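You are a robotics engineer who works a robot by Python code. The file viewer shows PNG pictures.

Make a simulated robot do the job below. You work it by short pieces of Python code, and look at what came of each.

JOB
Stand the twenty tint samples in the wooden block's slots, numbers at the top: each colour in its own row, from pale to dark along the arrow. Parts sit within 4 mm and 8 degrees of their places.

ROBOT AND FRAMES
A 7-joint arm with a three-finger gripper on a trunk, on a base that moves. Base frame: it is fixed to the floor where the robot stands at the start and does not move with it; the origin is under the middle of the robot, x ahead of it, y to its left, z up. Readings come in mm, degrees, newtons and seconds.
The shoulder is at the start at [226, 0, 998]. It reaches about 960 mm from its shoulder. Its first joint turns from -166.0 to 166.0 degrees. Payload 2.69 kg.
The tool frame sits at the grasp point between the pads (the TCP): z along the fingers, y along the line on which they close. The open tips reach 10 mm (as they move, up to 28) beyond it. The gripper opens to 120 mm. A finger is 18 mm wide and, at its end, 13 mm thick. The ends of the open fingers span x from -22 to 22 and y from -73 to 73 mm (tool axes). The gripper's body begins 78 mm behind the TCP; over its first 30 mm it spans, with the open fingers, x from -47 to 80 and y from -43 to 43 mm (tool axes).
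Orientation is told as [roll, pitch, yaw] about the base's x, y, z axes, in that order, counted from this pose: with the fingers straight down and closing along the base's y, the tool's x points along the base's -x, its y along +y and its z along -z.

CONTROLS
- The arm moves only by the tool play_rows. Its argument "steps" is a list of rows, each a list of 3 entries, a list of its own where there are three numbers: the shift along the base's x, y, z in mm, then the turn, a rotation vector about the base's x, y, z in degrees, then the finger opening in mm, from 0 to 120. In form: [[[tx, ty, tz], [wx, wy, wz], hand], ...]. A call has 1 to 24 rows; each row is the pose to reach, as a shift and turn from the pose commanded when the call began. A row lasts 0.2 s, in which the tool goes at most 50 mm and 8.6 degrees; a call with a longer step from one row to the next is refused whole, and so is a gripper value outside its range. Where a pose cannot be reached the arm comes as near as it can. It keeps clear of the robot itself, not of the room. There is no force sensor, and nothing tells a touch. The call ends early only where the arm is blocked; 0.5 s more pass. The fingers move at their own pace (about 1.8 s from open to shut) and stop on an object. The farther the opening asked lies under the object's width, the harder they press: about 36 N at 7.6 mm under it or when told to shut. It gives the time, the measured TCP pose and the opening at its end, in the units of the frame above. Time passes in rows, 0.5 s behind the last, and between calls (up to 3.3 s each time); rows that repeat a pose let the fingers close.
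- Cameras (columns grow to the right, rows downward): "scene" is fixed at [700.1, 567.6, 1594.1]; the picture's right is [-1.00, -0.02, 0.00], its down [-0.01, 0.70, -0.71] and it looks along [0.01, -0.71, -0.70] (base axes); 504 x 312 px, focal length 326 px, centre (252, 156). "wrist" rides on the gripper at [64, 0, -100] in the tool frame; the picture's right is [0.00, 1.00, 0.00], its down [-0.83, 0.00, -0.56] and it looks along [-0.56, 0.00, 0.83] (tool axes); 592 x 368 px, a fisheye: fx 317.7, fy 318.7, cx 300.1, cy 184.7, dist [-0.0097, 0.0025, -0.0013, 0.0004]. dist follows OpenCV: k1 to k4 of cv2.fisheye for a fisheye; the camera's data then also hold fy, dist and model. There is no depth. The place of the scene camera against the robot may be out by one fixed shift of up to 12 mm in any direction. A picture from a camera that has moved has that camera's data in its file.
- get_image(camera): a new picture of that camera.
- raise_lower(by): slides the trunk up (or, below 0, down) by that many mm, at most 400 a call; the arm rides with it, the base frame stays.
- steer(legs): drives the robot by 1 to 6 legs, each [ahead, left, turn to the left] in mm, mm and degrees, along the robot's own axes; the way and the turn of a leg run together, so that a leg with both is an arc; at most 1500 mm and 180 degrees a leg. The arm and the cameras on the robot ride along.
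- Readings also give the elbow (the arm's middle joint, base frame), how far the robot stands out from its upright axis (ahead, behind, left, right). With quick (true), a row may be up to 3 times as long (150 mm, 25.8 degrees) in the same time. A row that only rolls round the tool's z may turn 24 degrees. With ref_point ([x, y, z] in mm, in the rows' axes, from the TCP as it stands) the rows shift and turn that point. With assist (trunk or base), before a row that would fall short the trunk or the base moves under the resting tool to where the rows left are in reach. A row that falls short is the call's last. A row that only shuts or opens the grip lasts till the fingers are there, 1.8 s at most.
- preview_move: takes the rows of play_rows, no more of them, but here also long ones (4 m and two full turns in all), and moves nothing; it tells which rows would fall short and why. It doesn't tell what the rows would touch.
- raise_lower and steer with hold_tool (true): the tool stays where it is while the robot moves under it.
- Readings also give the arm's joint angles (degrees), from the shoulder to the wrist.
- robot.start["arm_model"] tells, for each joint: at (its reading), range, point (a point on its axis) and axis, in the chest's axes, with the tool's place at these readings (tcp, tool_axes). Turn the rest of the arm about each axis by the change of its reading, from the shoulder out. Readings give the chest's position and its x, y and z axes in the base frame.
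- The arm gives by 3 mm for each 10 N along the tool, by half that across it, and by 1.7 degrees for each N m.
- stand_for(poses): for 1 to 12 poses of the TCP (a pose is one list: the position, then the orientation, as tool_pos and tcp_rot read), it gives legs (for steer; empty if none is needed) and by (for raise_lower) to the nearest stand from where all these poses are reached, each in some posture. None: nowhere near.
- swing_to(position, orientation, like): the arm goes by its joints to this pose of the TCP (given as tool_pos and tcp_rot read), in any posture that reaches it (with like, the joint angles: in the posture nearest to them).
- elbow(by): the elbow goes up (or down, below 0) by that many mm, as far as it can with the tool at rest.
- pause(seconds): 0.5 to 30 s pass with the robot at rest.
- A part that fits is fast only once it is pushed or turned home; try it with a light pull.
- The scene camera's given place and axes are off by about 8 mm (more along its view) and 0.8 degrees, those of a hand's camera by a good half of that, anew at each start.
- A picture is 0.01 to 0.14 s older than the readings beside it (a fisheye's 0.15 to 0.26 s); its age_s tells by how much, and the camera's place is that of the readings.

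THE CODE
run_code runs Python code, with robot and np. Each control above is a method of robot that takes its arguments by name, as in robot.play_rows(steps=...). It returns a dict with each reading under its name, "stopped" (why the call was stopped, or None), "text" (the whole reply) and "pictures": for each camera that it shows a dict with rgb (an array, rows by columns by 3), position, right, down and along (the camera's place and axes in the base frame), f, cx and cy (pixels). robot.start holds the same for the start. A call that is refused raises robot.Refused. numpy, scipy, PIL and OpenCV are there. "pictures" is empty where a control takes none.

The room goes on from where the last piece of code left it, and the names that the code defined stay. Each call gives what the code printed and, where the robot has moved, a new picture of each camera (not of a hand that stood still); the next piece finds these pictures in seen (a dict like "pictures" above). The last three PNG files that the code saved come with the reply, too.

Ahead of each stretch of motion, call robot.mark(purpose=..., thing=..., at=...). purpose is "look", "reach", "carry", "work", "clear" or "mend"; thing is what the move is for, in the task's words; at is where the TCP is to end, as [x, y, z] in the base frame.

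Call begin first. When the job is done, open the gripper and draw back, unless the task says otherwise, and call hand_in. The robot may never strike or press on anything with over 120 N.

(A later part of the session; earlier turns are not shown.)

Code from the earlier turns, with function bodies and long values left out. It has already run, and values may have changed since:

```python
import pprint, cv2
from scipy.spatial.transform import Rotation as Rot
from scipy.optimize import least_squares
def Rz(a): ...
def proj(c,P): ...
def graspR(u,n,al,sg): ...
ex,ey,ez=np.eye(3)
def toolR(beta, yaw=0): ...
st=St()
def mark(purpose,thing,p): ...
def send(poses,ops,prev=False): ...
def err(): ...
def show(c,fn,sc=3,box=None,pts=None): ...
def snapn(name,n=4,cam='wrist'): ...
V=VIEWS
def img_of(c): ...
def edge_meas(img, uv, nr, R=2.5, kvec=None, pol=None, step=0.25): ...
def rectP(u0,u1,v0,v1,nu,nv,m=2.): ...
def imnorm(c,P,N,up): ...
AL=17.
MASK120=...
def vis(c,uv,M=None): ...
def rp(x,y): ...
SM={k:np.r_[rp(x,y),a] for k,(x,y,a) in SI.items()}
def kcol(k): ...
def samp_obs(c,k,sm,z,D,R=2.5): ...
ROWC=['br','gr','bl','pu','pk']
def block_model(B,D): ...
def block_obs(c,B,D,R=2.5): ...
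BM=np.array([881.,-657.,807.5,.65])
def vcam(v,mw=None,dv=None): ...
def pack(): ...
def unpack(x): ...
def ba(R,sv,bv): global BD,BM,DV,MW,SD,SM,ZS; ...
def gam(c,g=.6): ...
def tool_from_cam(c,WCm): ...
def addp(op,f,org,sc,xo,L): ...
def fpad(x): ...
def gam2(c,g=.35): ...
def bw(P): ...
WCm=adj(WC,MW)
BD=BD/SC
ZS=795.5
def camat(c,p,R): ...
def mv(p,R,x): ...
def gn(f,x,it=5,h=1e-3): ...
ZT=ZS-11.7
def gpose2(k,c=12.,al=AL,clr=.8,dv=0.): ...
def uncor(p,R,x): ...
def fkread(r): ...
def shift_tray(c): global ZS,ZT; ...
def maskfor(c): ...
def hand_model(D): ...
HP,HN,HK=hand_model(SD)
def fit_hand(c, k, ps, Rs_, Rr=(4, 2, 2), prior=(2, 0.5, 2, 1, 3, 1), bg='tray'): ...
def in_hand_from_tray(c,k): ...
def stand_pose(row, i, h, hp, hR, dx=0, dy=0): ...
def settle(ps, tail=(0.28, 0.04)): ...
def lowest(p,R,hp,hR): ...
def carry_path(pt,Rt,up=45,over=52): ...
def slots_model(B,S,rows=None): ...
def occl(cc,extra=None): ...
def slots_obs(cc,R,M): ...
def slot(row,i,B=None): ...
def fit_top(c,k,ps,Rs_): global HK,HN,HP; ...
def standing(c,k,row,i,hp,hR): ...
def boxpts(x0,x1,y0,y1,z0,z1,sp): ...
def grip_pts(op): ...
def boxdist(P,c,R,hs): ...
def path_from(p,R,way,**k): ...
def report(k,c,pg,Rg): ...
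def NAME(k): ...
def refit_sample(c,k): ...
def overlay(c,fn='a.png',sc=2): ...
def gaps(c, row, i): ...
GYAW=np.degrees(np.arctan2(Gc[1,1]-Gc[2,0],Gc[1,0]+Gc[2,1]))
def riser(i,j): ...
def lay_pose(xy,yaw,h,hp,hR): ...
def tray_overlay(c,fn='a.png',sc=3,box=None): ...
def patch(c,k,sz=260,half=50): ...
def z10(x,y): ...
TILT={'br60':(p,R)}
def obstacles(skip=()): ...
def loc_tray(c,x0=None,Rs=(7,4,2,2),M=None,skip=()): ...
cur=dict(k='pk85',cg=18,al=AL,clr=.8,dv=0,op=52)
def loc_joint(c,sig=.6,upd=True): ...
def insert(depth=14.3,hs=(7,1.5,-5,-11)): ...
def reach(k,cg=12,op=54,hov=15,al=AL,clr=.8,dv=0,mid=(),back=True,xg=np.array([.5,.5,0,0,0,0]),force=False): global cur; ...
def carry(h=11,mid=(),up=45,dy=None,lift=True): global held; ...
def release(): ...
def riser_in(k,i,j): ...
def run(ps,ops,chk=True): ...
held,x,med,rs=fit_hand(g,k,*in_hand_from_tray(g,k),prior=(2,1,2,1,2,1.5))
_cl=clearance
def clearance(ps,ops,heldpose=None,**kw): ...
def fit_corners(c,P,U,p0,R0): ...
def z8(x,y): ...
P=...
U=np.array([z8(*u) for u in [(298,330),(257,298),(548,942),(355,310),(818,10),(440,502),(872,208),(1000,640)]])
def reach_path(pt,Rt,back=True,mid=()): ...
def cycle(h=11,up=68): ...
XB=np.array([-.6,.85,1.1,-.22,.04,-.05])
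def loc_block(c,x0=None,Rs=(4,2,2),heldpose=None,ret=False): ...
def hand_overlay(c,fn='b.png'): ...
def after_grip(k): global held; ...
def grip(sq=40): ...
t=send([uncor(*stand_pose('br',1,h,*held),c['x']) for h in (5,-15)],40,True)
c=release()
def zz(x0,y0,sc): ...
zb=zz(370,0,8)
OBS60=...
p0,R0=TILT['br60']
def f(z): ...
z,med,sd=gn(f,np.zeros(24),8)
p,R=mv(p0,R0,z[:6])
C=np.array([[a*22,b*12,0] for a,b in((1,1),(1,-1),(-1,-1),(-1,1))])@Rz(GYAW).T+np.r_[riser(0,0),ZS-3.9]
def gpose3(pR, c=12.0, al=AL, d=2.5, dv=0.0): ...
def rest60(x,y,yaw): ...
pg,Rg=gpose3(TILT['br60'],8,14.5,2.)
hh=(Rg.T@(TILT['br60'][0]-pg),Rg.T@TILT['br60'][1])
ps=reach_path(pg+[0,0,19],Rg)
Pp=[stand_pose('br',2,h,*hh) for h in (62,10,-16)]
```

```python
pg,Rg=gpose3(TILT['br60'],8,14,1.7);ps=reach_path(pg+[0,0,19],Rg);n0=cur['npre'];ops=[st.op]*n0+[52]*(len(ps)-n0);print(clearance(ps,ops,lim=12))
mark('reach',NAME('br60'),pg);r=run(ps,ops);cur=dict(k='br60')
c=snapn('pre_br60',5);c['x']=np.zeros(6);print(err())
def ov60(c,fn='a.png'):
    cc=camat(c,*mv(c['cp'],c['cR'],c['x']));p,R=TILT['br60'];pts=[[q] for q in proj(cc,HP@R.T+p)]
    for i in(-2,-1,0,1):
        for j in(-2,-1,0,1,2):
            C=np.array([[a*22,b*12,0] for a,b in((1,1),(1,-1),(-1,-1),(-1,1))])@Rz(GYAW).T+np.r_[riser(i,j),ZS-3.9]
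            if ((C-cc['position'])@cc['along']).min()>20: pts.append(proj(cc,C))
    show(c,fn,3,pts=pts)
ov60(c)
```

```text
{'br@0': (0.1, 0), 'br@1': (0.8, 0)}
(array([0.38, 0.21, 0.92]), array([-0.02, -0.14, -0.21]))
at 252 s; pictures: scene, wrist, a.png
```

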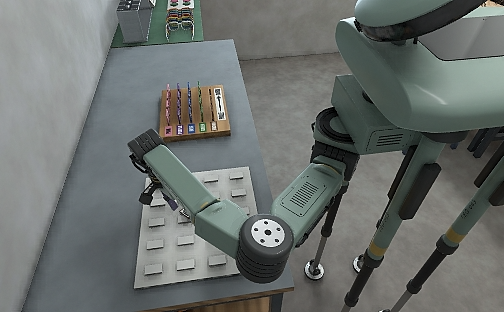

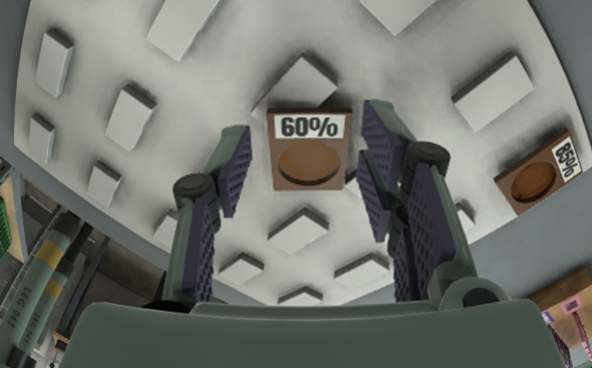

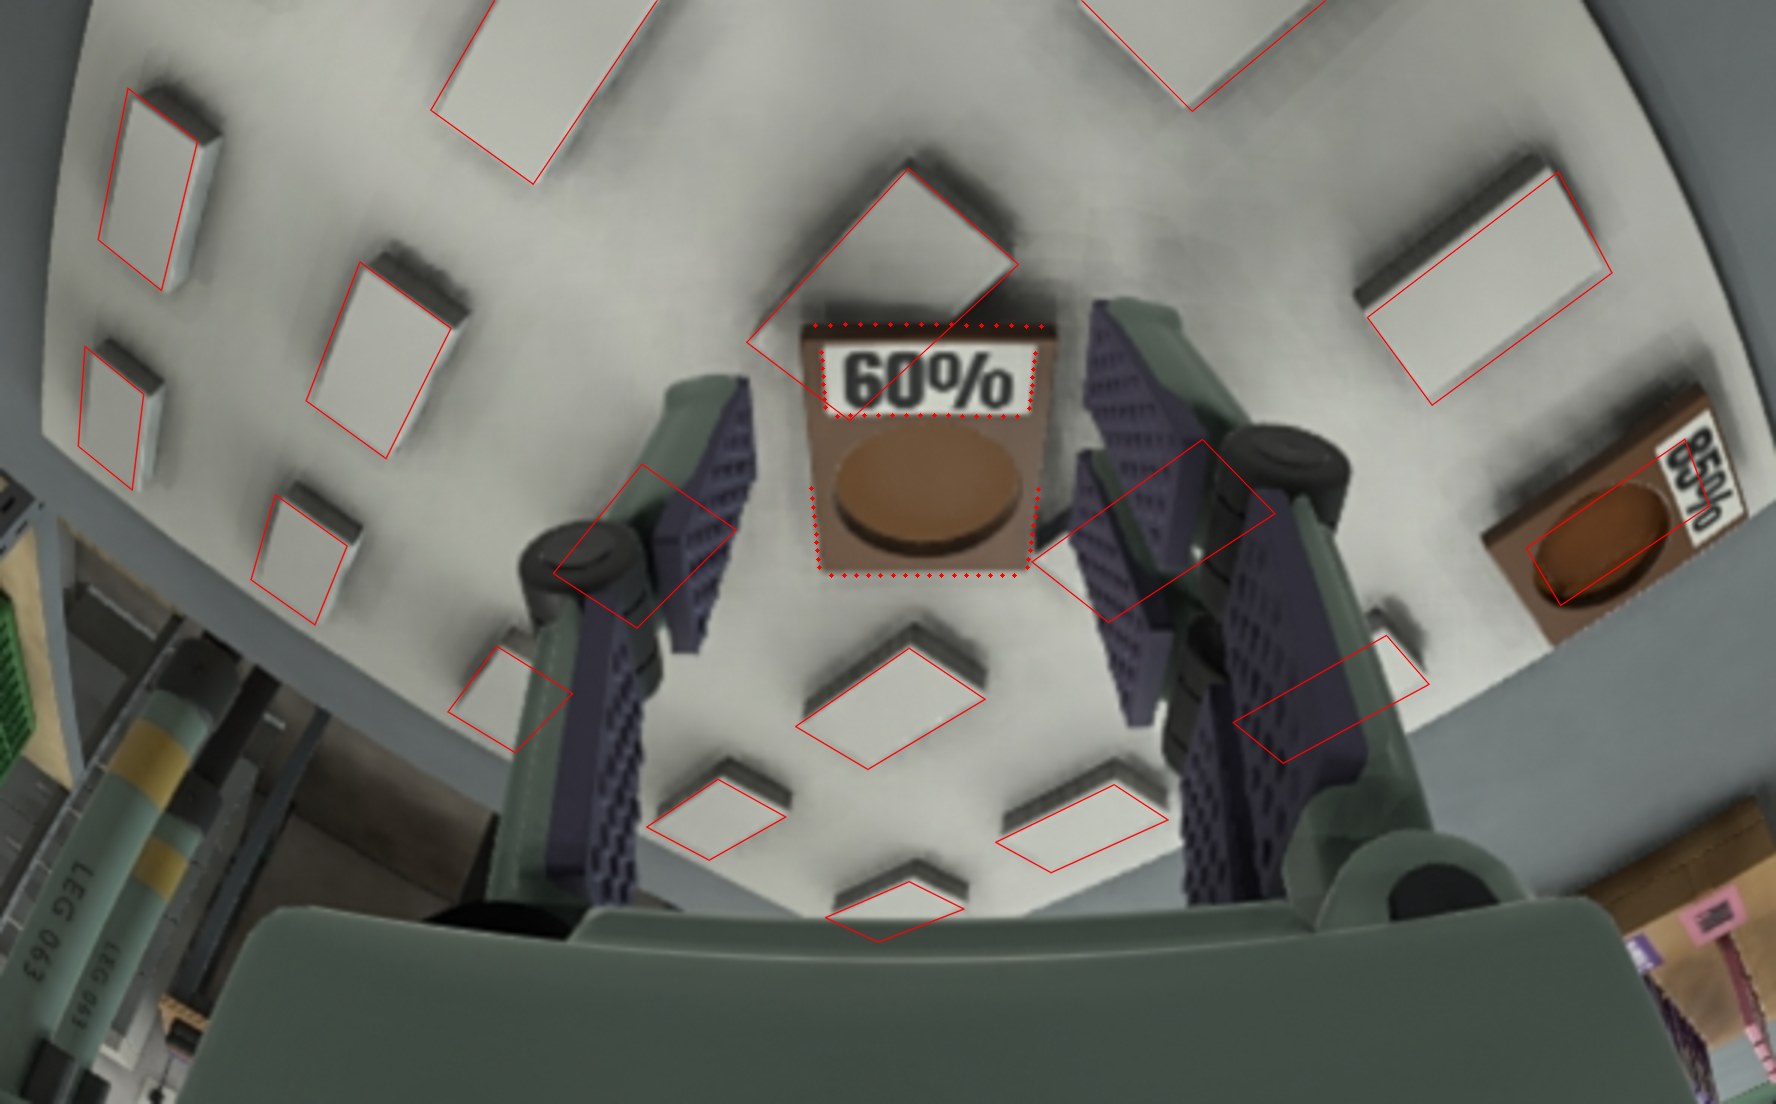

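```python
def loc_risers(c,x0,skip,hide=None):
    x=np.array(x0,float);P0,N0=rectP(-22,22,-12,12,10,6,3);Rg_=Rz(GYAW)
    P=np.vstack([P0@Rg_.T+np.r_[riser(i,j),ZS-3.9] for i in(-2,-1,0,1) for j in(-2,-1,0,1,2) if (i,j) not in skip]);N=np.tile(N0@Rg_.T,(len(P)//len(P0),1))
    for R in (3,2,2):
        cc=camat(c,*mv(c['cp'],c['cR'],x));M=maskfor(c)
        if hide is not None:
            m=np.zeros((368,592),np.uint8);cv2.fillConvexPoly(m,cv2.convexHull(np.round(proj(cc,hide)).astype(np.int32)),1);M=M|(cv2.dilate(m,np.ones((9,9),np.uint8))>0)
        uv,n=imnorm(cc,P,N,ez);off,sg=edge_meas(img_of(c),uv,n,R,np.ones(3)/3**.5);ok=vis(cc,uv,M)&(sg>10)&((P-cc['position'])@cc['along']>20);U=uv+n*off[:,None]
        def f(z):
            e=(((proj(camat(c,*mv(c['cp'],c['cR'],z[:6])),P[ok]+N[ok]*z[6])-U[ok])*n[ok]).sum(1))/.5;return np.r_[e,z[:3]/2,z[3:6]/.3,z[6]/1],len(e)
        z,med,sd=gn(f,np.r_[x,0]);x=z[:6]
    return z,med,ok.sum(),sd[:3]
def corners(p,R): return np.array([[a*30,b*22,-n] for a in(1,-1) for b in(1,-1) for n in(0,4)])@R.T+p
z,*rest=loc_risers(c,np.zeros(6),[(1,-2)],corners(*TILT['br60']));print(z,rest);c['x']=z[:6]
# check of this method on views whose pose is known from samples
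for v,sk in (('pre_gr15',[(-1,-1),(-1,0),(-1,1),(-1,2),(-2,1),(-2,2)]),('pre_gr60',[(-1,1),(-2,1),(-2,2),(0,0)]),('pre_bl35',[(0,-1),(-1,-1),(-1,0),(-1,1),(-1,2),(-2,1),(-2,2),(1,0),(1,1),(1,-2)])):
    print(v,V[v]['x'],loc_risers(V[v],V[v]['x'],sk)[:3])
pt,Rt=mv(c['cp'],c['cR'],c['x']);p,R=TILT['br60']
(hp,hR),x,med,rs=fit_hand(c,'br60',Rt.T@(p-pt),Rt.T@R,prior=(3,3,3,3,3,3),bg='block');pw,Rw=Rt@hp+pt,Rt@hR
print(pw,Rot.from_matrix(Rw).as_euler('ZYX',degrees=True),med,rs,corners(pw,Rw)[1::2,2]-ZT)
```

```text
[ 1.005  0.33   2.236 -0.079  0.044 -0.528 -0.077] [np.float64(0.1580137493535627), np.int64(317), array([0.054, 0.056, 0.065])]
pre_gr15 [ 0.885  0.46   0.208 -0.179  0.457 -0.1  ] (array([ 1.029,  0.455,  1.686, -0.066,  0.377, -0.417, -0.167]), np.float64(0.14074907216926213), np.int64(132))
pre_gr60 [ 1.354  0.096  0.816  0.057  0.284 -0.051] (array([ 1.757,  0.853,  2.282, -0.013,  0.086, -0.311, -0.178]), np.float64(0.10641814127386472), np.int64(171))
pre_bl35 [-0.317  0.572 -0.119 -0.253  0.023 -0.356] (array([ 0.542,  0.634,  1.375, -0.255,  0.039, -0.502, -0.136]), np.float64(0.17751933149853705), np.int64(192))
[ 886.593 -153.418  798.407] [39.358 -6.588  6.787] 0.13452093058696823 [ 0.052 -0.124 -0.122 -0.185  0.067] [13.608  8.443  6.725  1.559]
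at 252 s; pictures: none, as the robot has not moved
```

```python
TILT['br60']=(pw,Rw);pg,Rg=gpose3(TILT['br60'],8.5,15,2.3)
print(clearance([(pg,Rg)],52,start=(pg+[0,0,19],Rg),lim=4),clearance([(pg,Rg)],44,start=(pg,Rg),lim=4,sub=1,skip=('br60',)))
p,R=uncor(pg,Rg,c['x']);print(p-st.p)
r=send([(p+[0,0,h],R) for h in (13,6,1.5,0,0)],[52,52,52,52,40]);g=snapn('g_br60',4)
z,*rest=loc_risers(g,c['x'],[(1,-2)],corners(*TILT['br60']));g['x']=z[:6];pt,Rt=mv(g['cp'],g['cR'],g['x']);print('true-goal',pt-pg,r['opening'],err())
held,x,med,rs=fit_hand(g,'br60',Rt.T@(pw-pt),Rt.T@Rw,prior=(3,3,3,3,3,3),bg='block');print(held[0],x,med,rs)
cc=dict(gam(g,.75));cc.update(WCm);show(cc,'a.png',7,(220,85,400,240),pts=[[q] for q in proj(cc,HP@held[1].T+held[0])])
```

```text
{'br60': (3.4, 0), 'tray': (2.7, 0), 'riser0,-1': (2.4, 0)} {'tray': (2.5, 0), 'riser0,0': (3.2, 0)}
[  0.075  -0.093 -19.164]
true-goal [ 0.278 -0.385 -0.436] 44.3 (array([ 0.26, -1.72,  0.88]), array([-0.24, -0.24, -0.21]))
[-21.512  -0.367  28.451] [-0.245  0.261 -0.329  0.711 -0.447  0.874] 0.16822678707908578 [ 0.004  0.067 -0.2   -0.248  0.092]
at 254 s; pictures: scene, wrist, a.png
```

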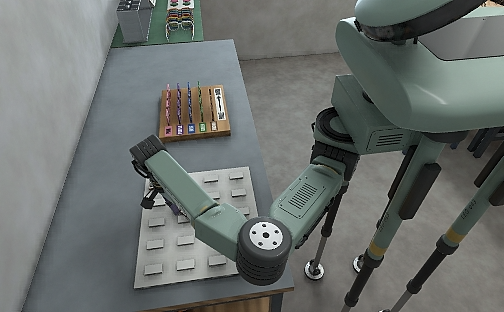

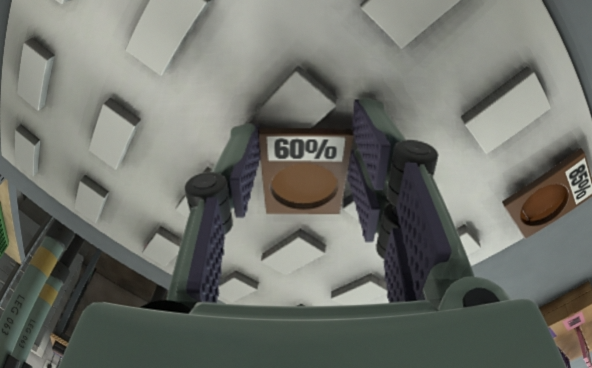

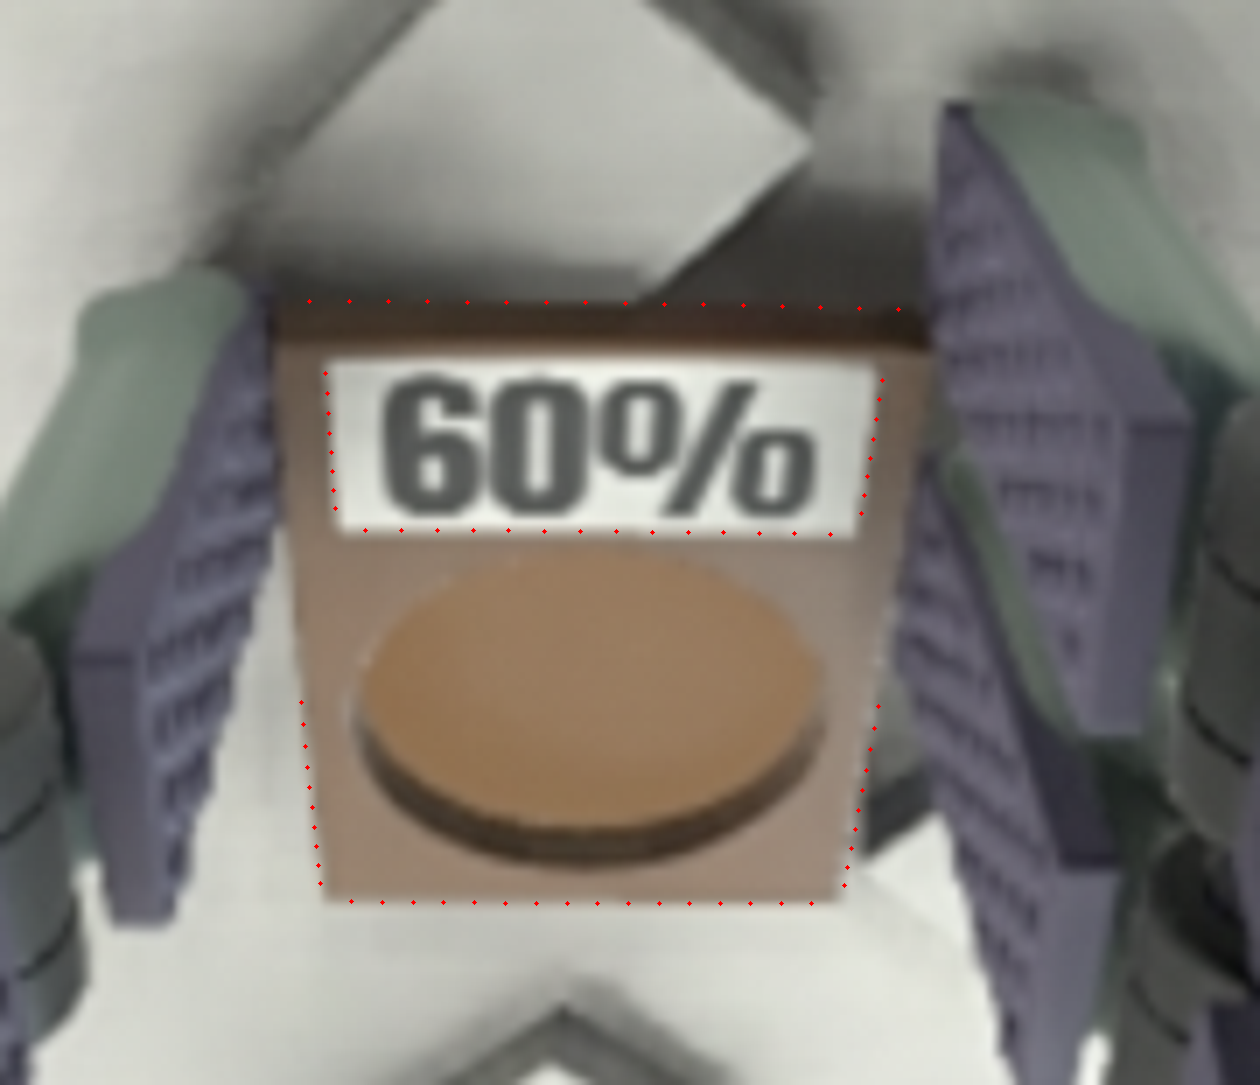

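```python
c=carry(10,up=62);overlay(c,sc=2);hand_overlay(c);print(held[0],Rot.from_matrix(held[1]@graspR(ex,ez,15,1)).as_rotvec(degrees=True))
```

```text
clear {'br@1': (7.0, 20)} 21
t 257.9 op 44.3 inhand shift [-0.38 -0.11  0.58  0.33 -0.35 -0.05] 0.23 [ 0.03  0.26 -0.34 -0.56 -0.1 ]
off [-0.7   1.27  0.72 -0.28  0.15 -0.14] 0.15 130 [0.13 0.2  0.23] read [-0.85 -0.49  0.23] [-0.14  0.08 -0.14] [48.7, 109.1, 122.2, 86.5, 125.5, 109.7, -129.7]
[-21.894  -0.481  29.033] [ 1.167 -0.73   0.938]
at 258 s; pictures: scene, wrist, a.png, b.png
```

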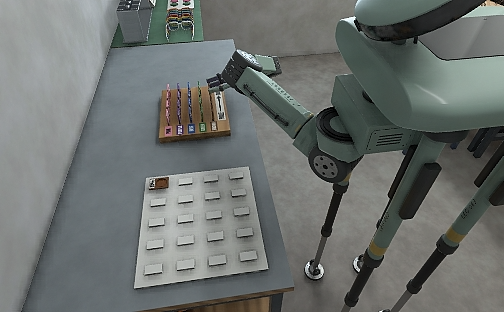

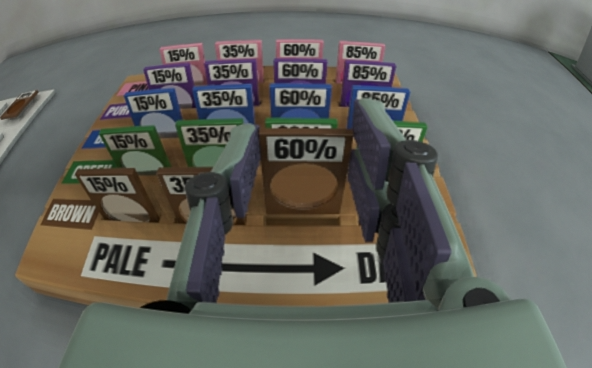

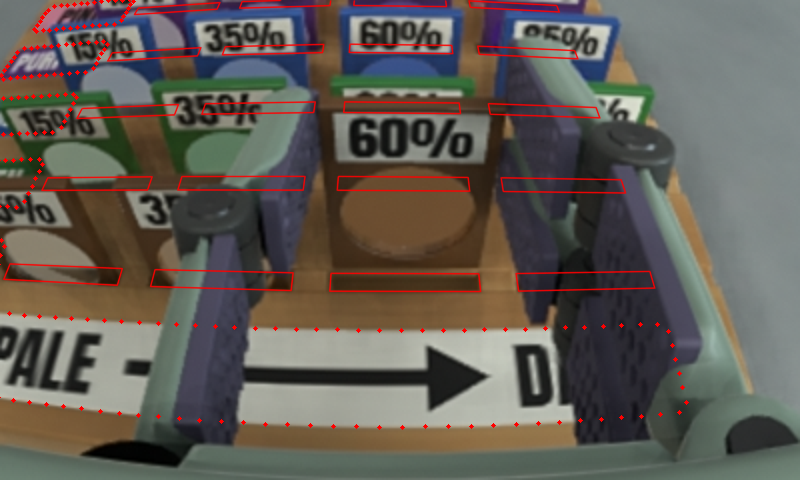

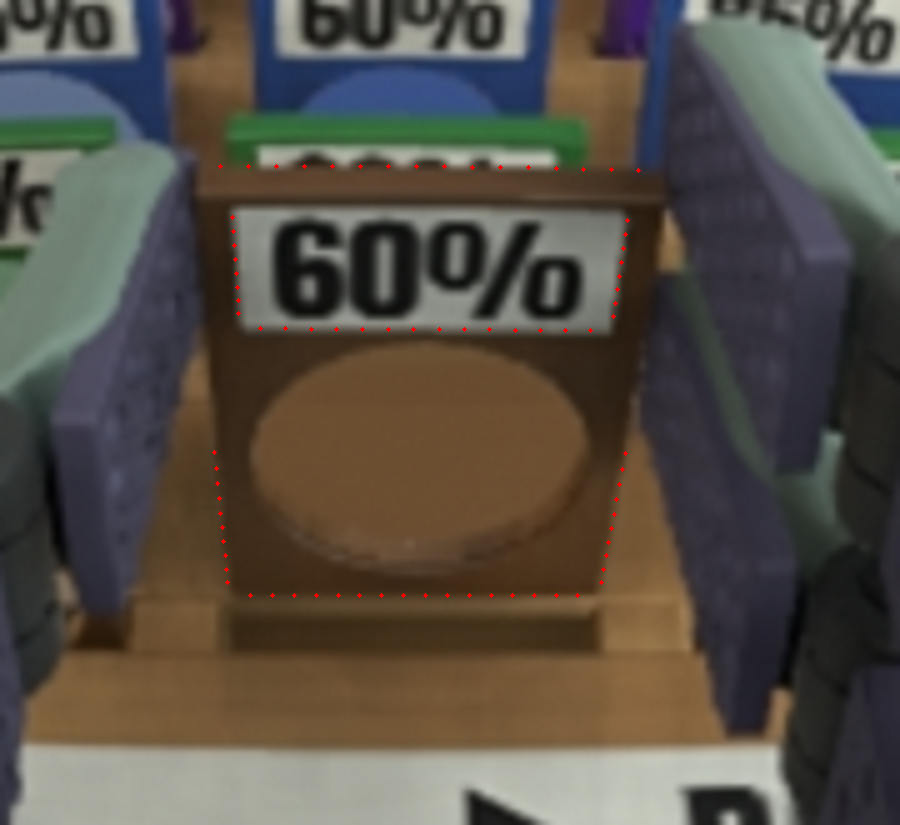

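```python
c=V['h_br60'];t=send([uncor(*stand_pose('br',2,h,*held),c['x']) for h in (5,-15)],40,True);assert 'every row' in t
insert(14.5,(6.5,1.5,-5,-11));c=release();show(c,'a.png',2,(0,0,592,300))
TILT.clear()
c=reach('br85',12,clr=.8,xg=np.zeros(6));tray_overlay(c,'b.png',2);print(loc_risers(c,c['x'],[(1,-2)]))
```

```text
t 259.5 op 44.3 bottom edge [ -0.38   0.17 -13.85] off [-1.17  1.59  1.34 -0.2   0.07  0.23] 0.11 90 slip px [0.63, 0.24] read [ 0.69 -0.18  0.47] [0.03 0.16 0.38]
released 260.1 47.1 off [-1.36  1.26  0.61] gaps 1.02 0.55 y [array([ 0.25, -0.17]), array([1.14, 0.25])] label dz -0.25
clear {'br@1': (0.8, 0), 'br@2': (-0.0, 0)} 20
t 264.5 off [ 0.33 -1.21  0.81 -0.02  0.26 -0.04] 0.14 {} read [0.26 0.11 0.81] [ 0.09 -0.1  -0.19] [-23.2, 99.3, 92.3, 75.5, 67.2, 100.5, -52.6]
br85 true-goal [ 0.4 -1.6 15.8] [-0.   0.3 -0.5]
down {'tray': (1.6, 0)} shut {}
(array([ 0.645, -1.402,  2.179,  0.035, -0.001, -0.448, -0.057]), np.float64(0.17766983218201438), np.int64(376), array([0.122, 0.101, 0.127]))
at 265 s; pictures: scene, wrist, a.png, b.png
```

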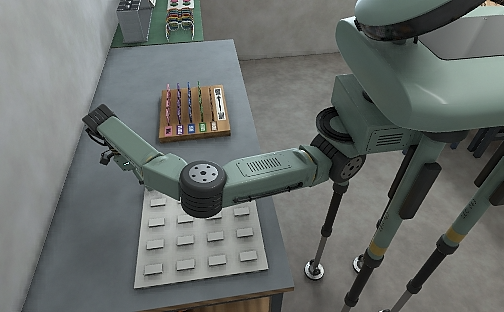

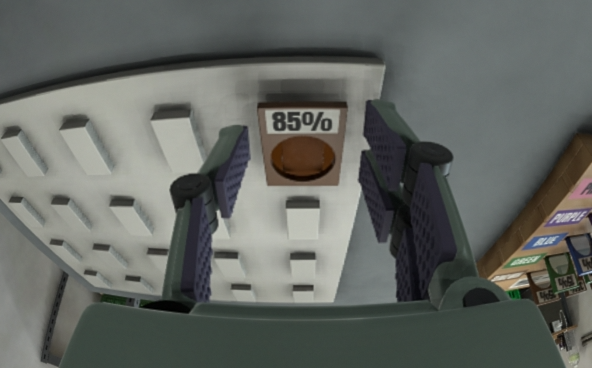

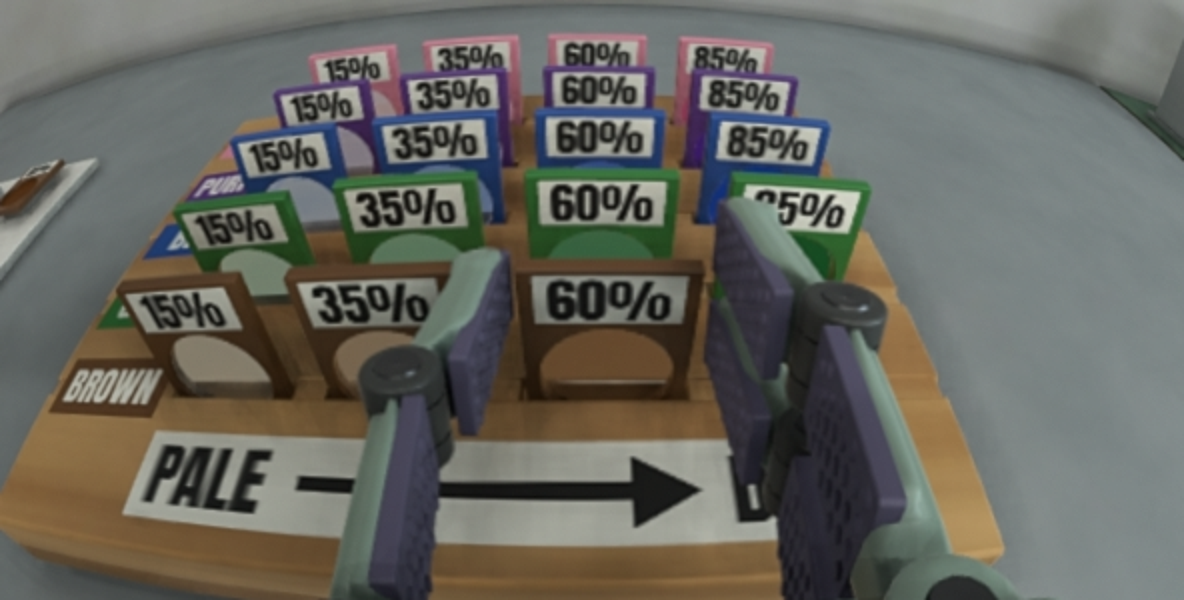

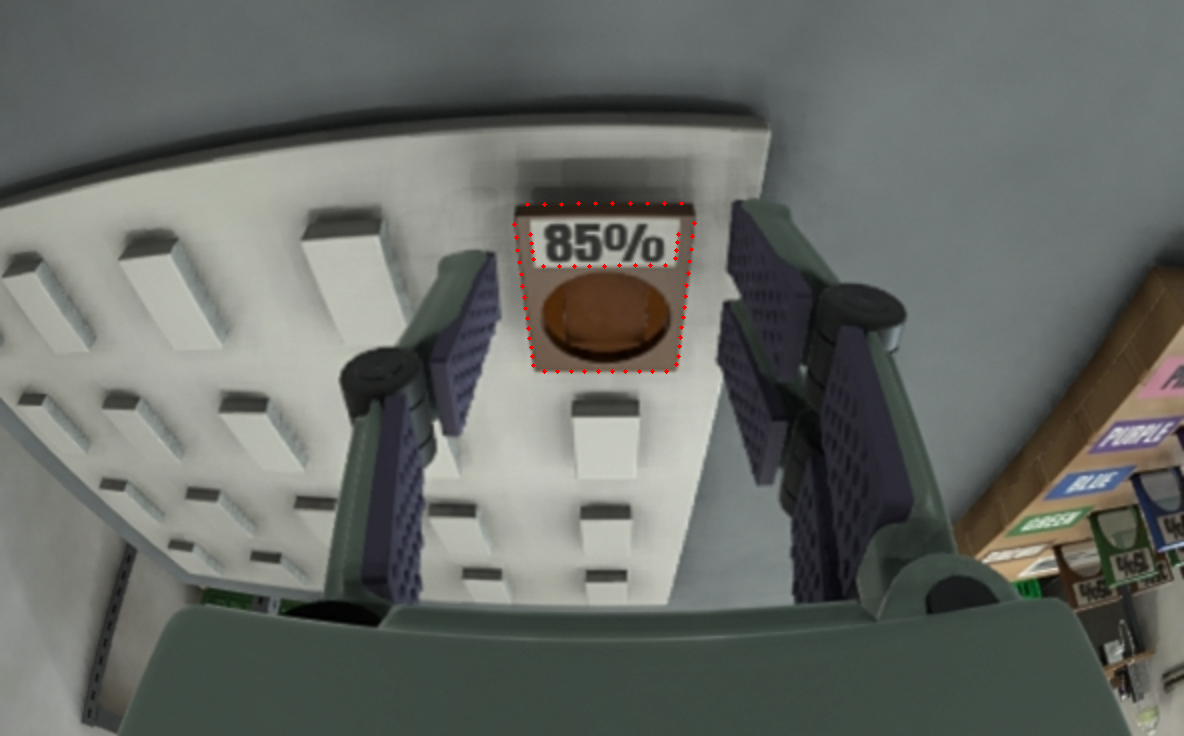

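```python
g=grip();assert 42.5<st.r['opening']<45.2
c=carry(11,up=60);overlay(c,sc=2);hand_overlay(c);print(held[0])
```

```text
op 43.9 hand [-17.7  -0.   28.9] [ 0.09 -0.01  0.29 -0.06  0.77  0.24] 0.11 [ 0.    0.   -1.07 -0.03   nan]
clear {'br@2': (5.0, 20)} 21
t 270.5 op 43.9 inhand shift [ 0.51 -0.18 -0.86 -0.1  -0.78  0.11] 0.27 [ 0.03  0.33 -0.31 -0.53 -0.15]
off [-1.26 -0.31  2.74 -0.25  0.08 -0.13] 0.11 133 [0.15 0.17 0.25] read [-0.19 -0.    0.06] [-0.07  0.08 -0.35] [56.1, 105.1, 122.5, 68.8, 125.2, 104.7, -120.5]
[-17.202  -0.195  27.998]
at 271 s; pictures: scene, wrist, a.png, b.png
```

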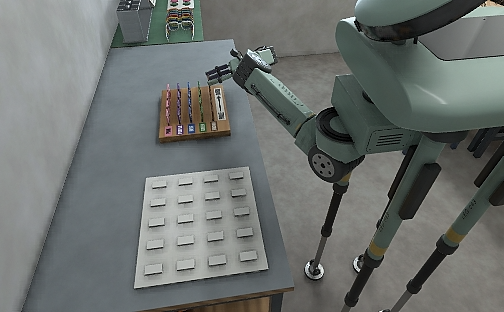

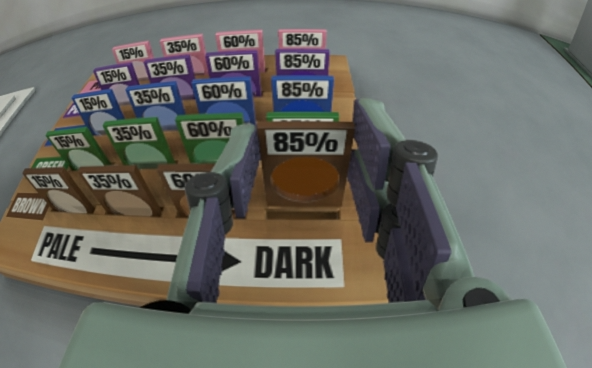

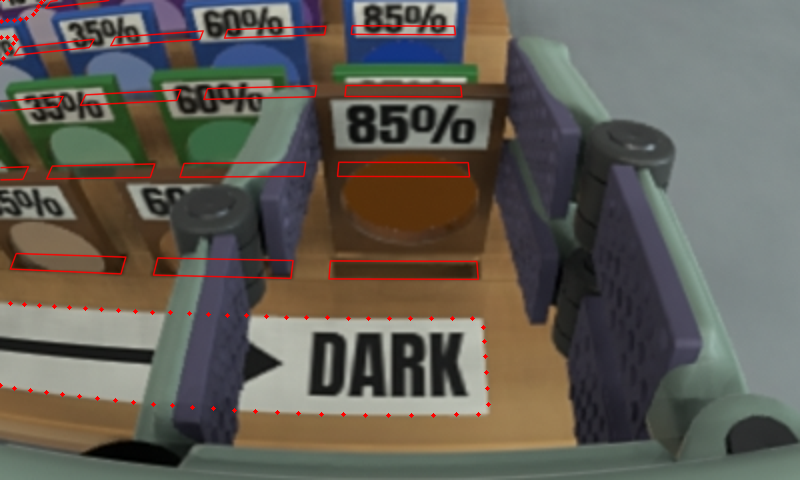

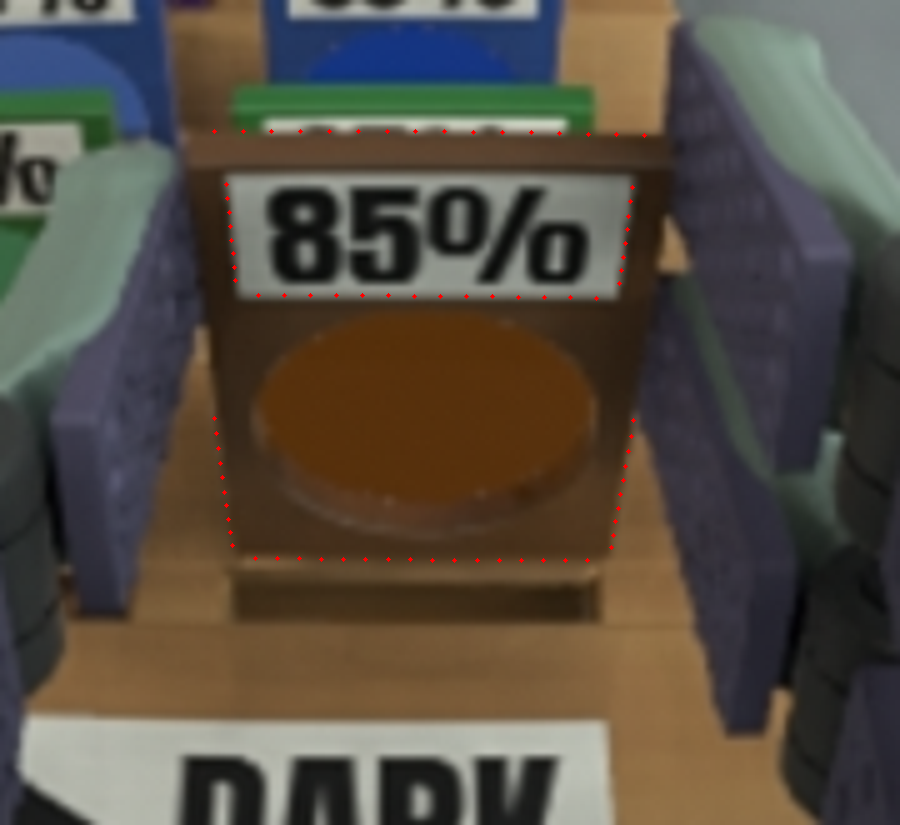

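```python
c=V['h_br85'];c['x'][:3]=[-1.0,.15,2.2]
t=send([uncor(*stand_pose('br',3,h,*held),c['x']) for h in (5,-15)],40,True);assert 'every row' in t
insert(14.2,(6.5,1.5,-5,-11));c=release();show(c,'a.png',2,(0,0,592,300))
```

```text
t 272.0 op 43.9 bottom edge [ -0.48  -0.66 -14.57] off [-1.47 -0.23  1.83 -0.21  0.08  0.08] 0.12 85 slip px [0.6, 0.73] read [-1.19  0.86  0.5 ] [-0.2   0.09 -0.03]
released 272.6 47.5 off [-0.23  0.8   1.52] gaps 2.34 -0.31 y [array([ 0.07, -0.76]), array([0.94, 0.59])] label dz -1.22
at 273 s; pictures: scene, wrist, a.png
```

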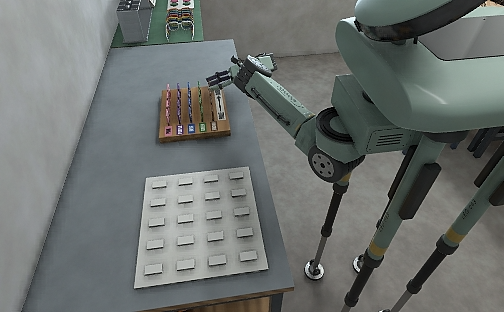

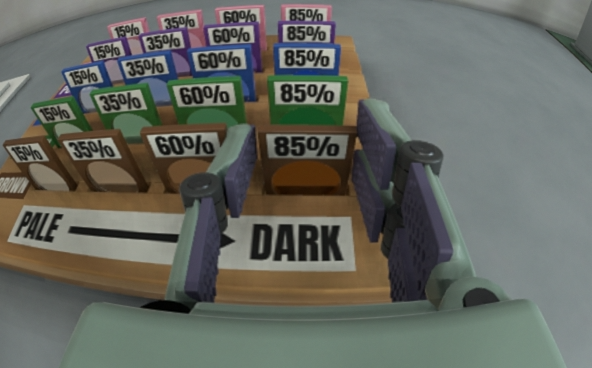

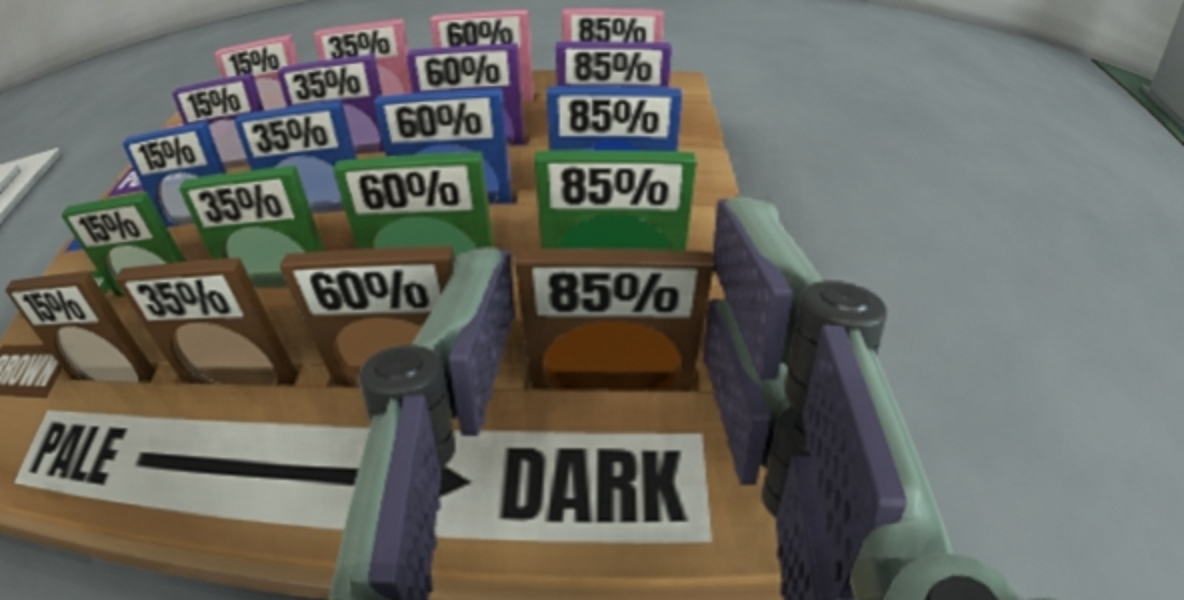

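```python
dy=cur['bdy'];p,R=st.p,st.R
pre=[(p+[-2,dy,1],R),(p+[-10,dy,4],R),(p+[-23,dy,22],R)]
pf,Rf=np.array([775.,-660,980]),toolR(44)
ps=pre+settle(path_from(*pre[-1],[(pre[-1][0]+[-3,5,45],R),(pf,Rf)],vmax=40,wmax=7),(.3,.06,.01));ops=[st.op]*4+[120]*(len(ps)-4)
print(len(ps),_cl(ps,ops,lim=12))
mark('clear','the tint samples in the block',pf);r=run(ps,ops);print(r['text'])
c=snapn('fin',6);c['M']=MASK120;show(c,'a.png',3)
```

```text
13 {'block': (9.5, 0), 'br@2': (0.1, 0), 'br@3': (-0.0, 0)}
t: 275.4
tool_pos: [874.2, -521.2, 979.4]
tcp_rot: [-0.2, 43.9, -170.6]
opening: 120.0
joint angles: [33.4, 118.6, 98.6, 85.5, 100.8, 103.1, -112.1]
elbow: [781.3, -190.9, 1166.9]
joints allow a turn about the tool's z of: [280.0, -60.0]
trunk travel left (down, up): [-575.0, 38.0]
robot x, y, heading: [280.3, -73.8, 9.8]
stands out: [550.0, 306.0, 306.0, 625.0]
chest position: [404.5, -48.6, 998.8]
chest axes: [[0.9854, 0.1704, 0.0], [-0.1704, 0.9854, -0.0001], [0.0, 0.0001, 1.0]]
at 275 s; pictures: scene, wrist, a.png
```

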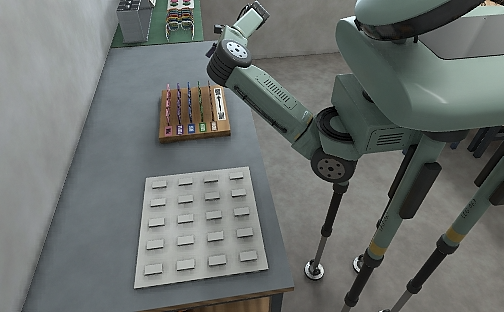

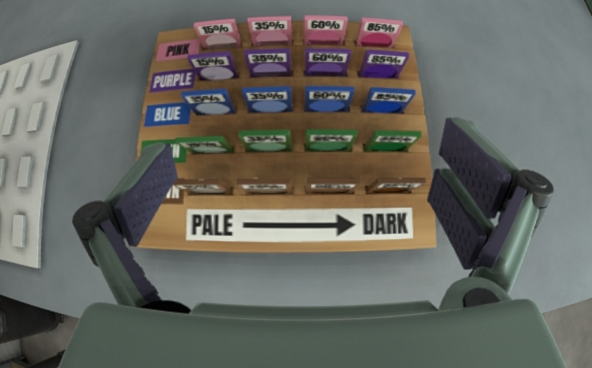

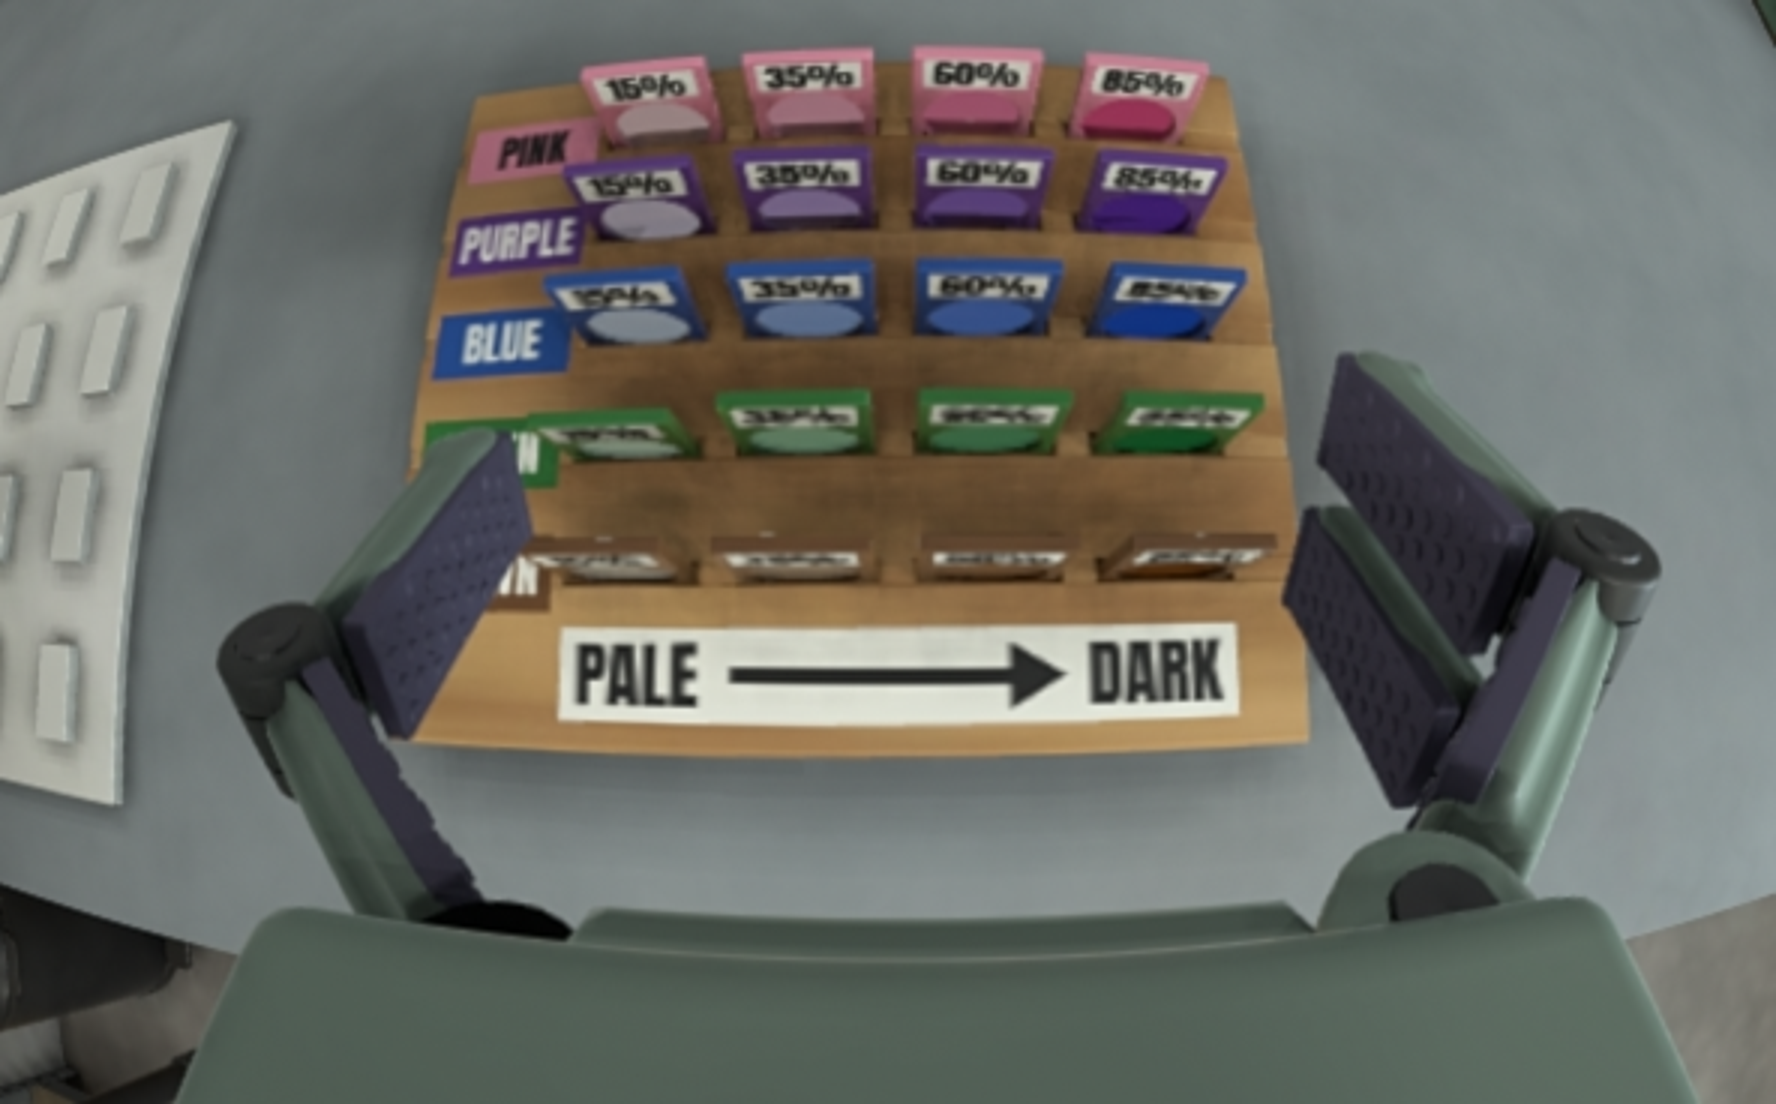

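```python
c=V['fin'];XBs=XB.copy()
def loc_free(c):
    x=np.zeros(6)
    for R in (5,3,2):
        cc=camat(c,*mv(c['cp'],c['cR'],x));cc['M']=MASK120|occl(cc);u2,n2,o2=block_obs(cc,BM,BD,R);P=block_model(BM,BD)[0][o2];sc=max(.5,R/4)
        def f(x):
            e=((proj(camat(c,*mv(c['cp'],c['cR'],x)),P)-u2[o2])*n2[o2]).sum(1)/sc;return np.r_[e,x[:3]/3,x[3:]/.4],len(e)
        x,med,sd=gn(f,x)
    c['x']=x;return x,med,o2.sum()
print(loc_free(c));cc=camat(c,*mv(c['cp'],c['cR'],c['x']));Rb=Rz(BM[3]);pts=[];img=img_of(c)
for row in ROWC[::-1]:
    out=[]
    for i in range(4):
        s_=slot(row,i);pts.append(proj(cc,s_+np.array([[a*2,b*22,44.2] for a,b in((1,1),(1,-1),(-1,-1),(-1,1))])@Rb.T))
        P=s_+np.array([[1.95,y,44.2] for y in np.linspace(-17,17,12)])@Rb.T;N=np.tile(Rb@ex,(12,1));uv,n=imnorm(cc,P,N,ez)
        off,sg=edge_meas(img,uv,n,7,kcol(row) if row!='br' else -np.ones(3)/3**.5);dx=np.median(off/np.linalg.norm(proj(cc,P+N)-uv,axis=1));out.append(round(float(dx),1))
    print(row,'top dx',out)
show(cc,'a.png',6,(165,5,440,210),pts=pts)
sc_=snapn('sfin',8,'scene');show(sc_,'b.png',12,(150,72,240,148))
```

```text
(array([ 0.575,  0.566,  2.123,  0.021, -0.115,  0.014]), np.float64(0.08799136647693223), np.int64(177))
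pk top dx [0.4, 0.1, 0.6, 0.2]
pu top dx [-0.1, 0.2, 0.1, 0.5]
bl top dx [0.4, 0.4, 0.6, 0.5]
gr top dx [-3.4, 0.8, 0.7, 0.5]
br top dx [1.1, -5.2, -5.6, 0.8]
at 275 s; pictures: a.png, b.png
```

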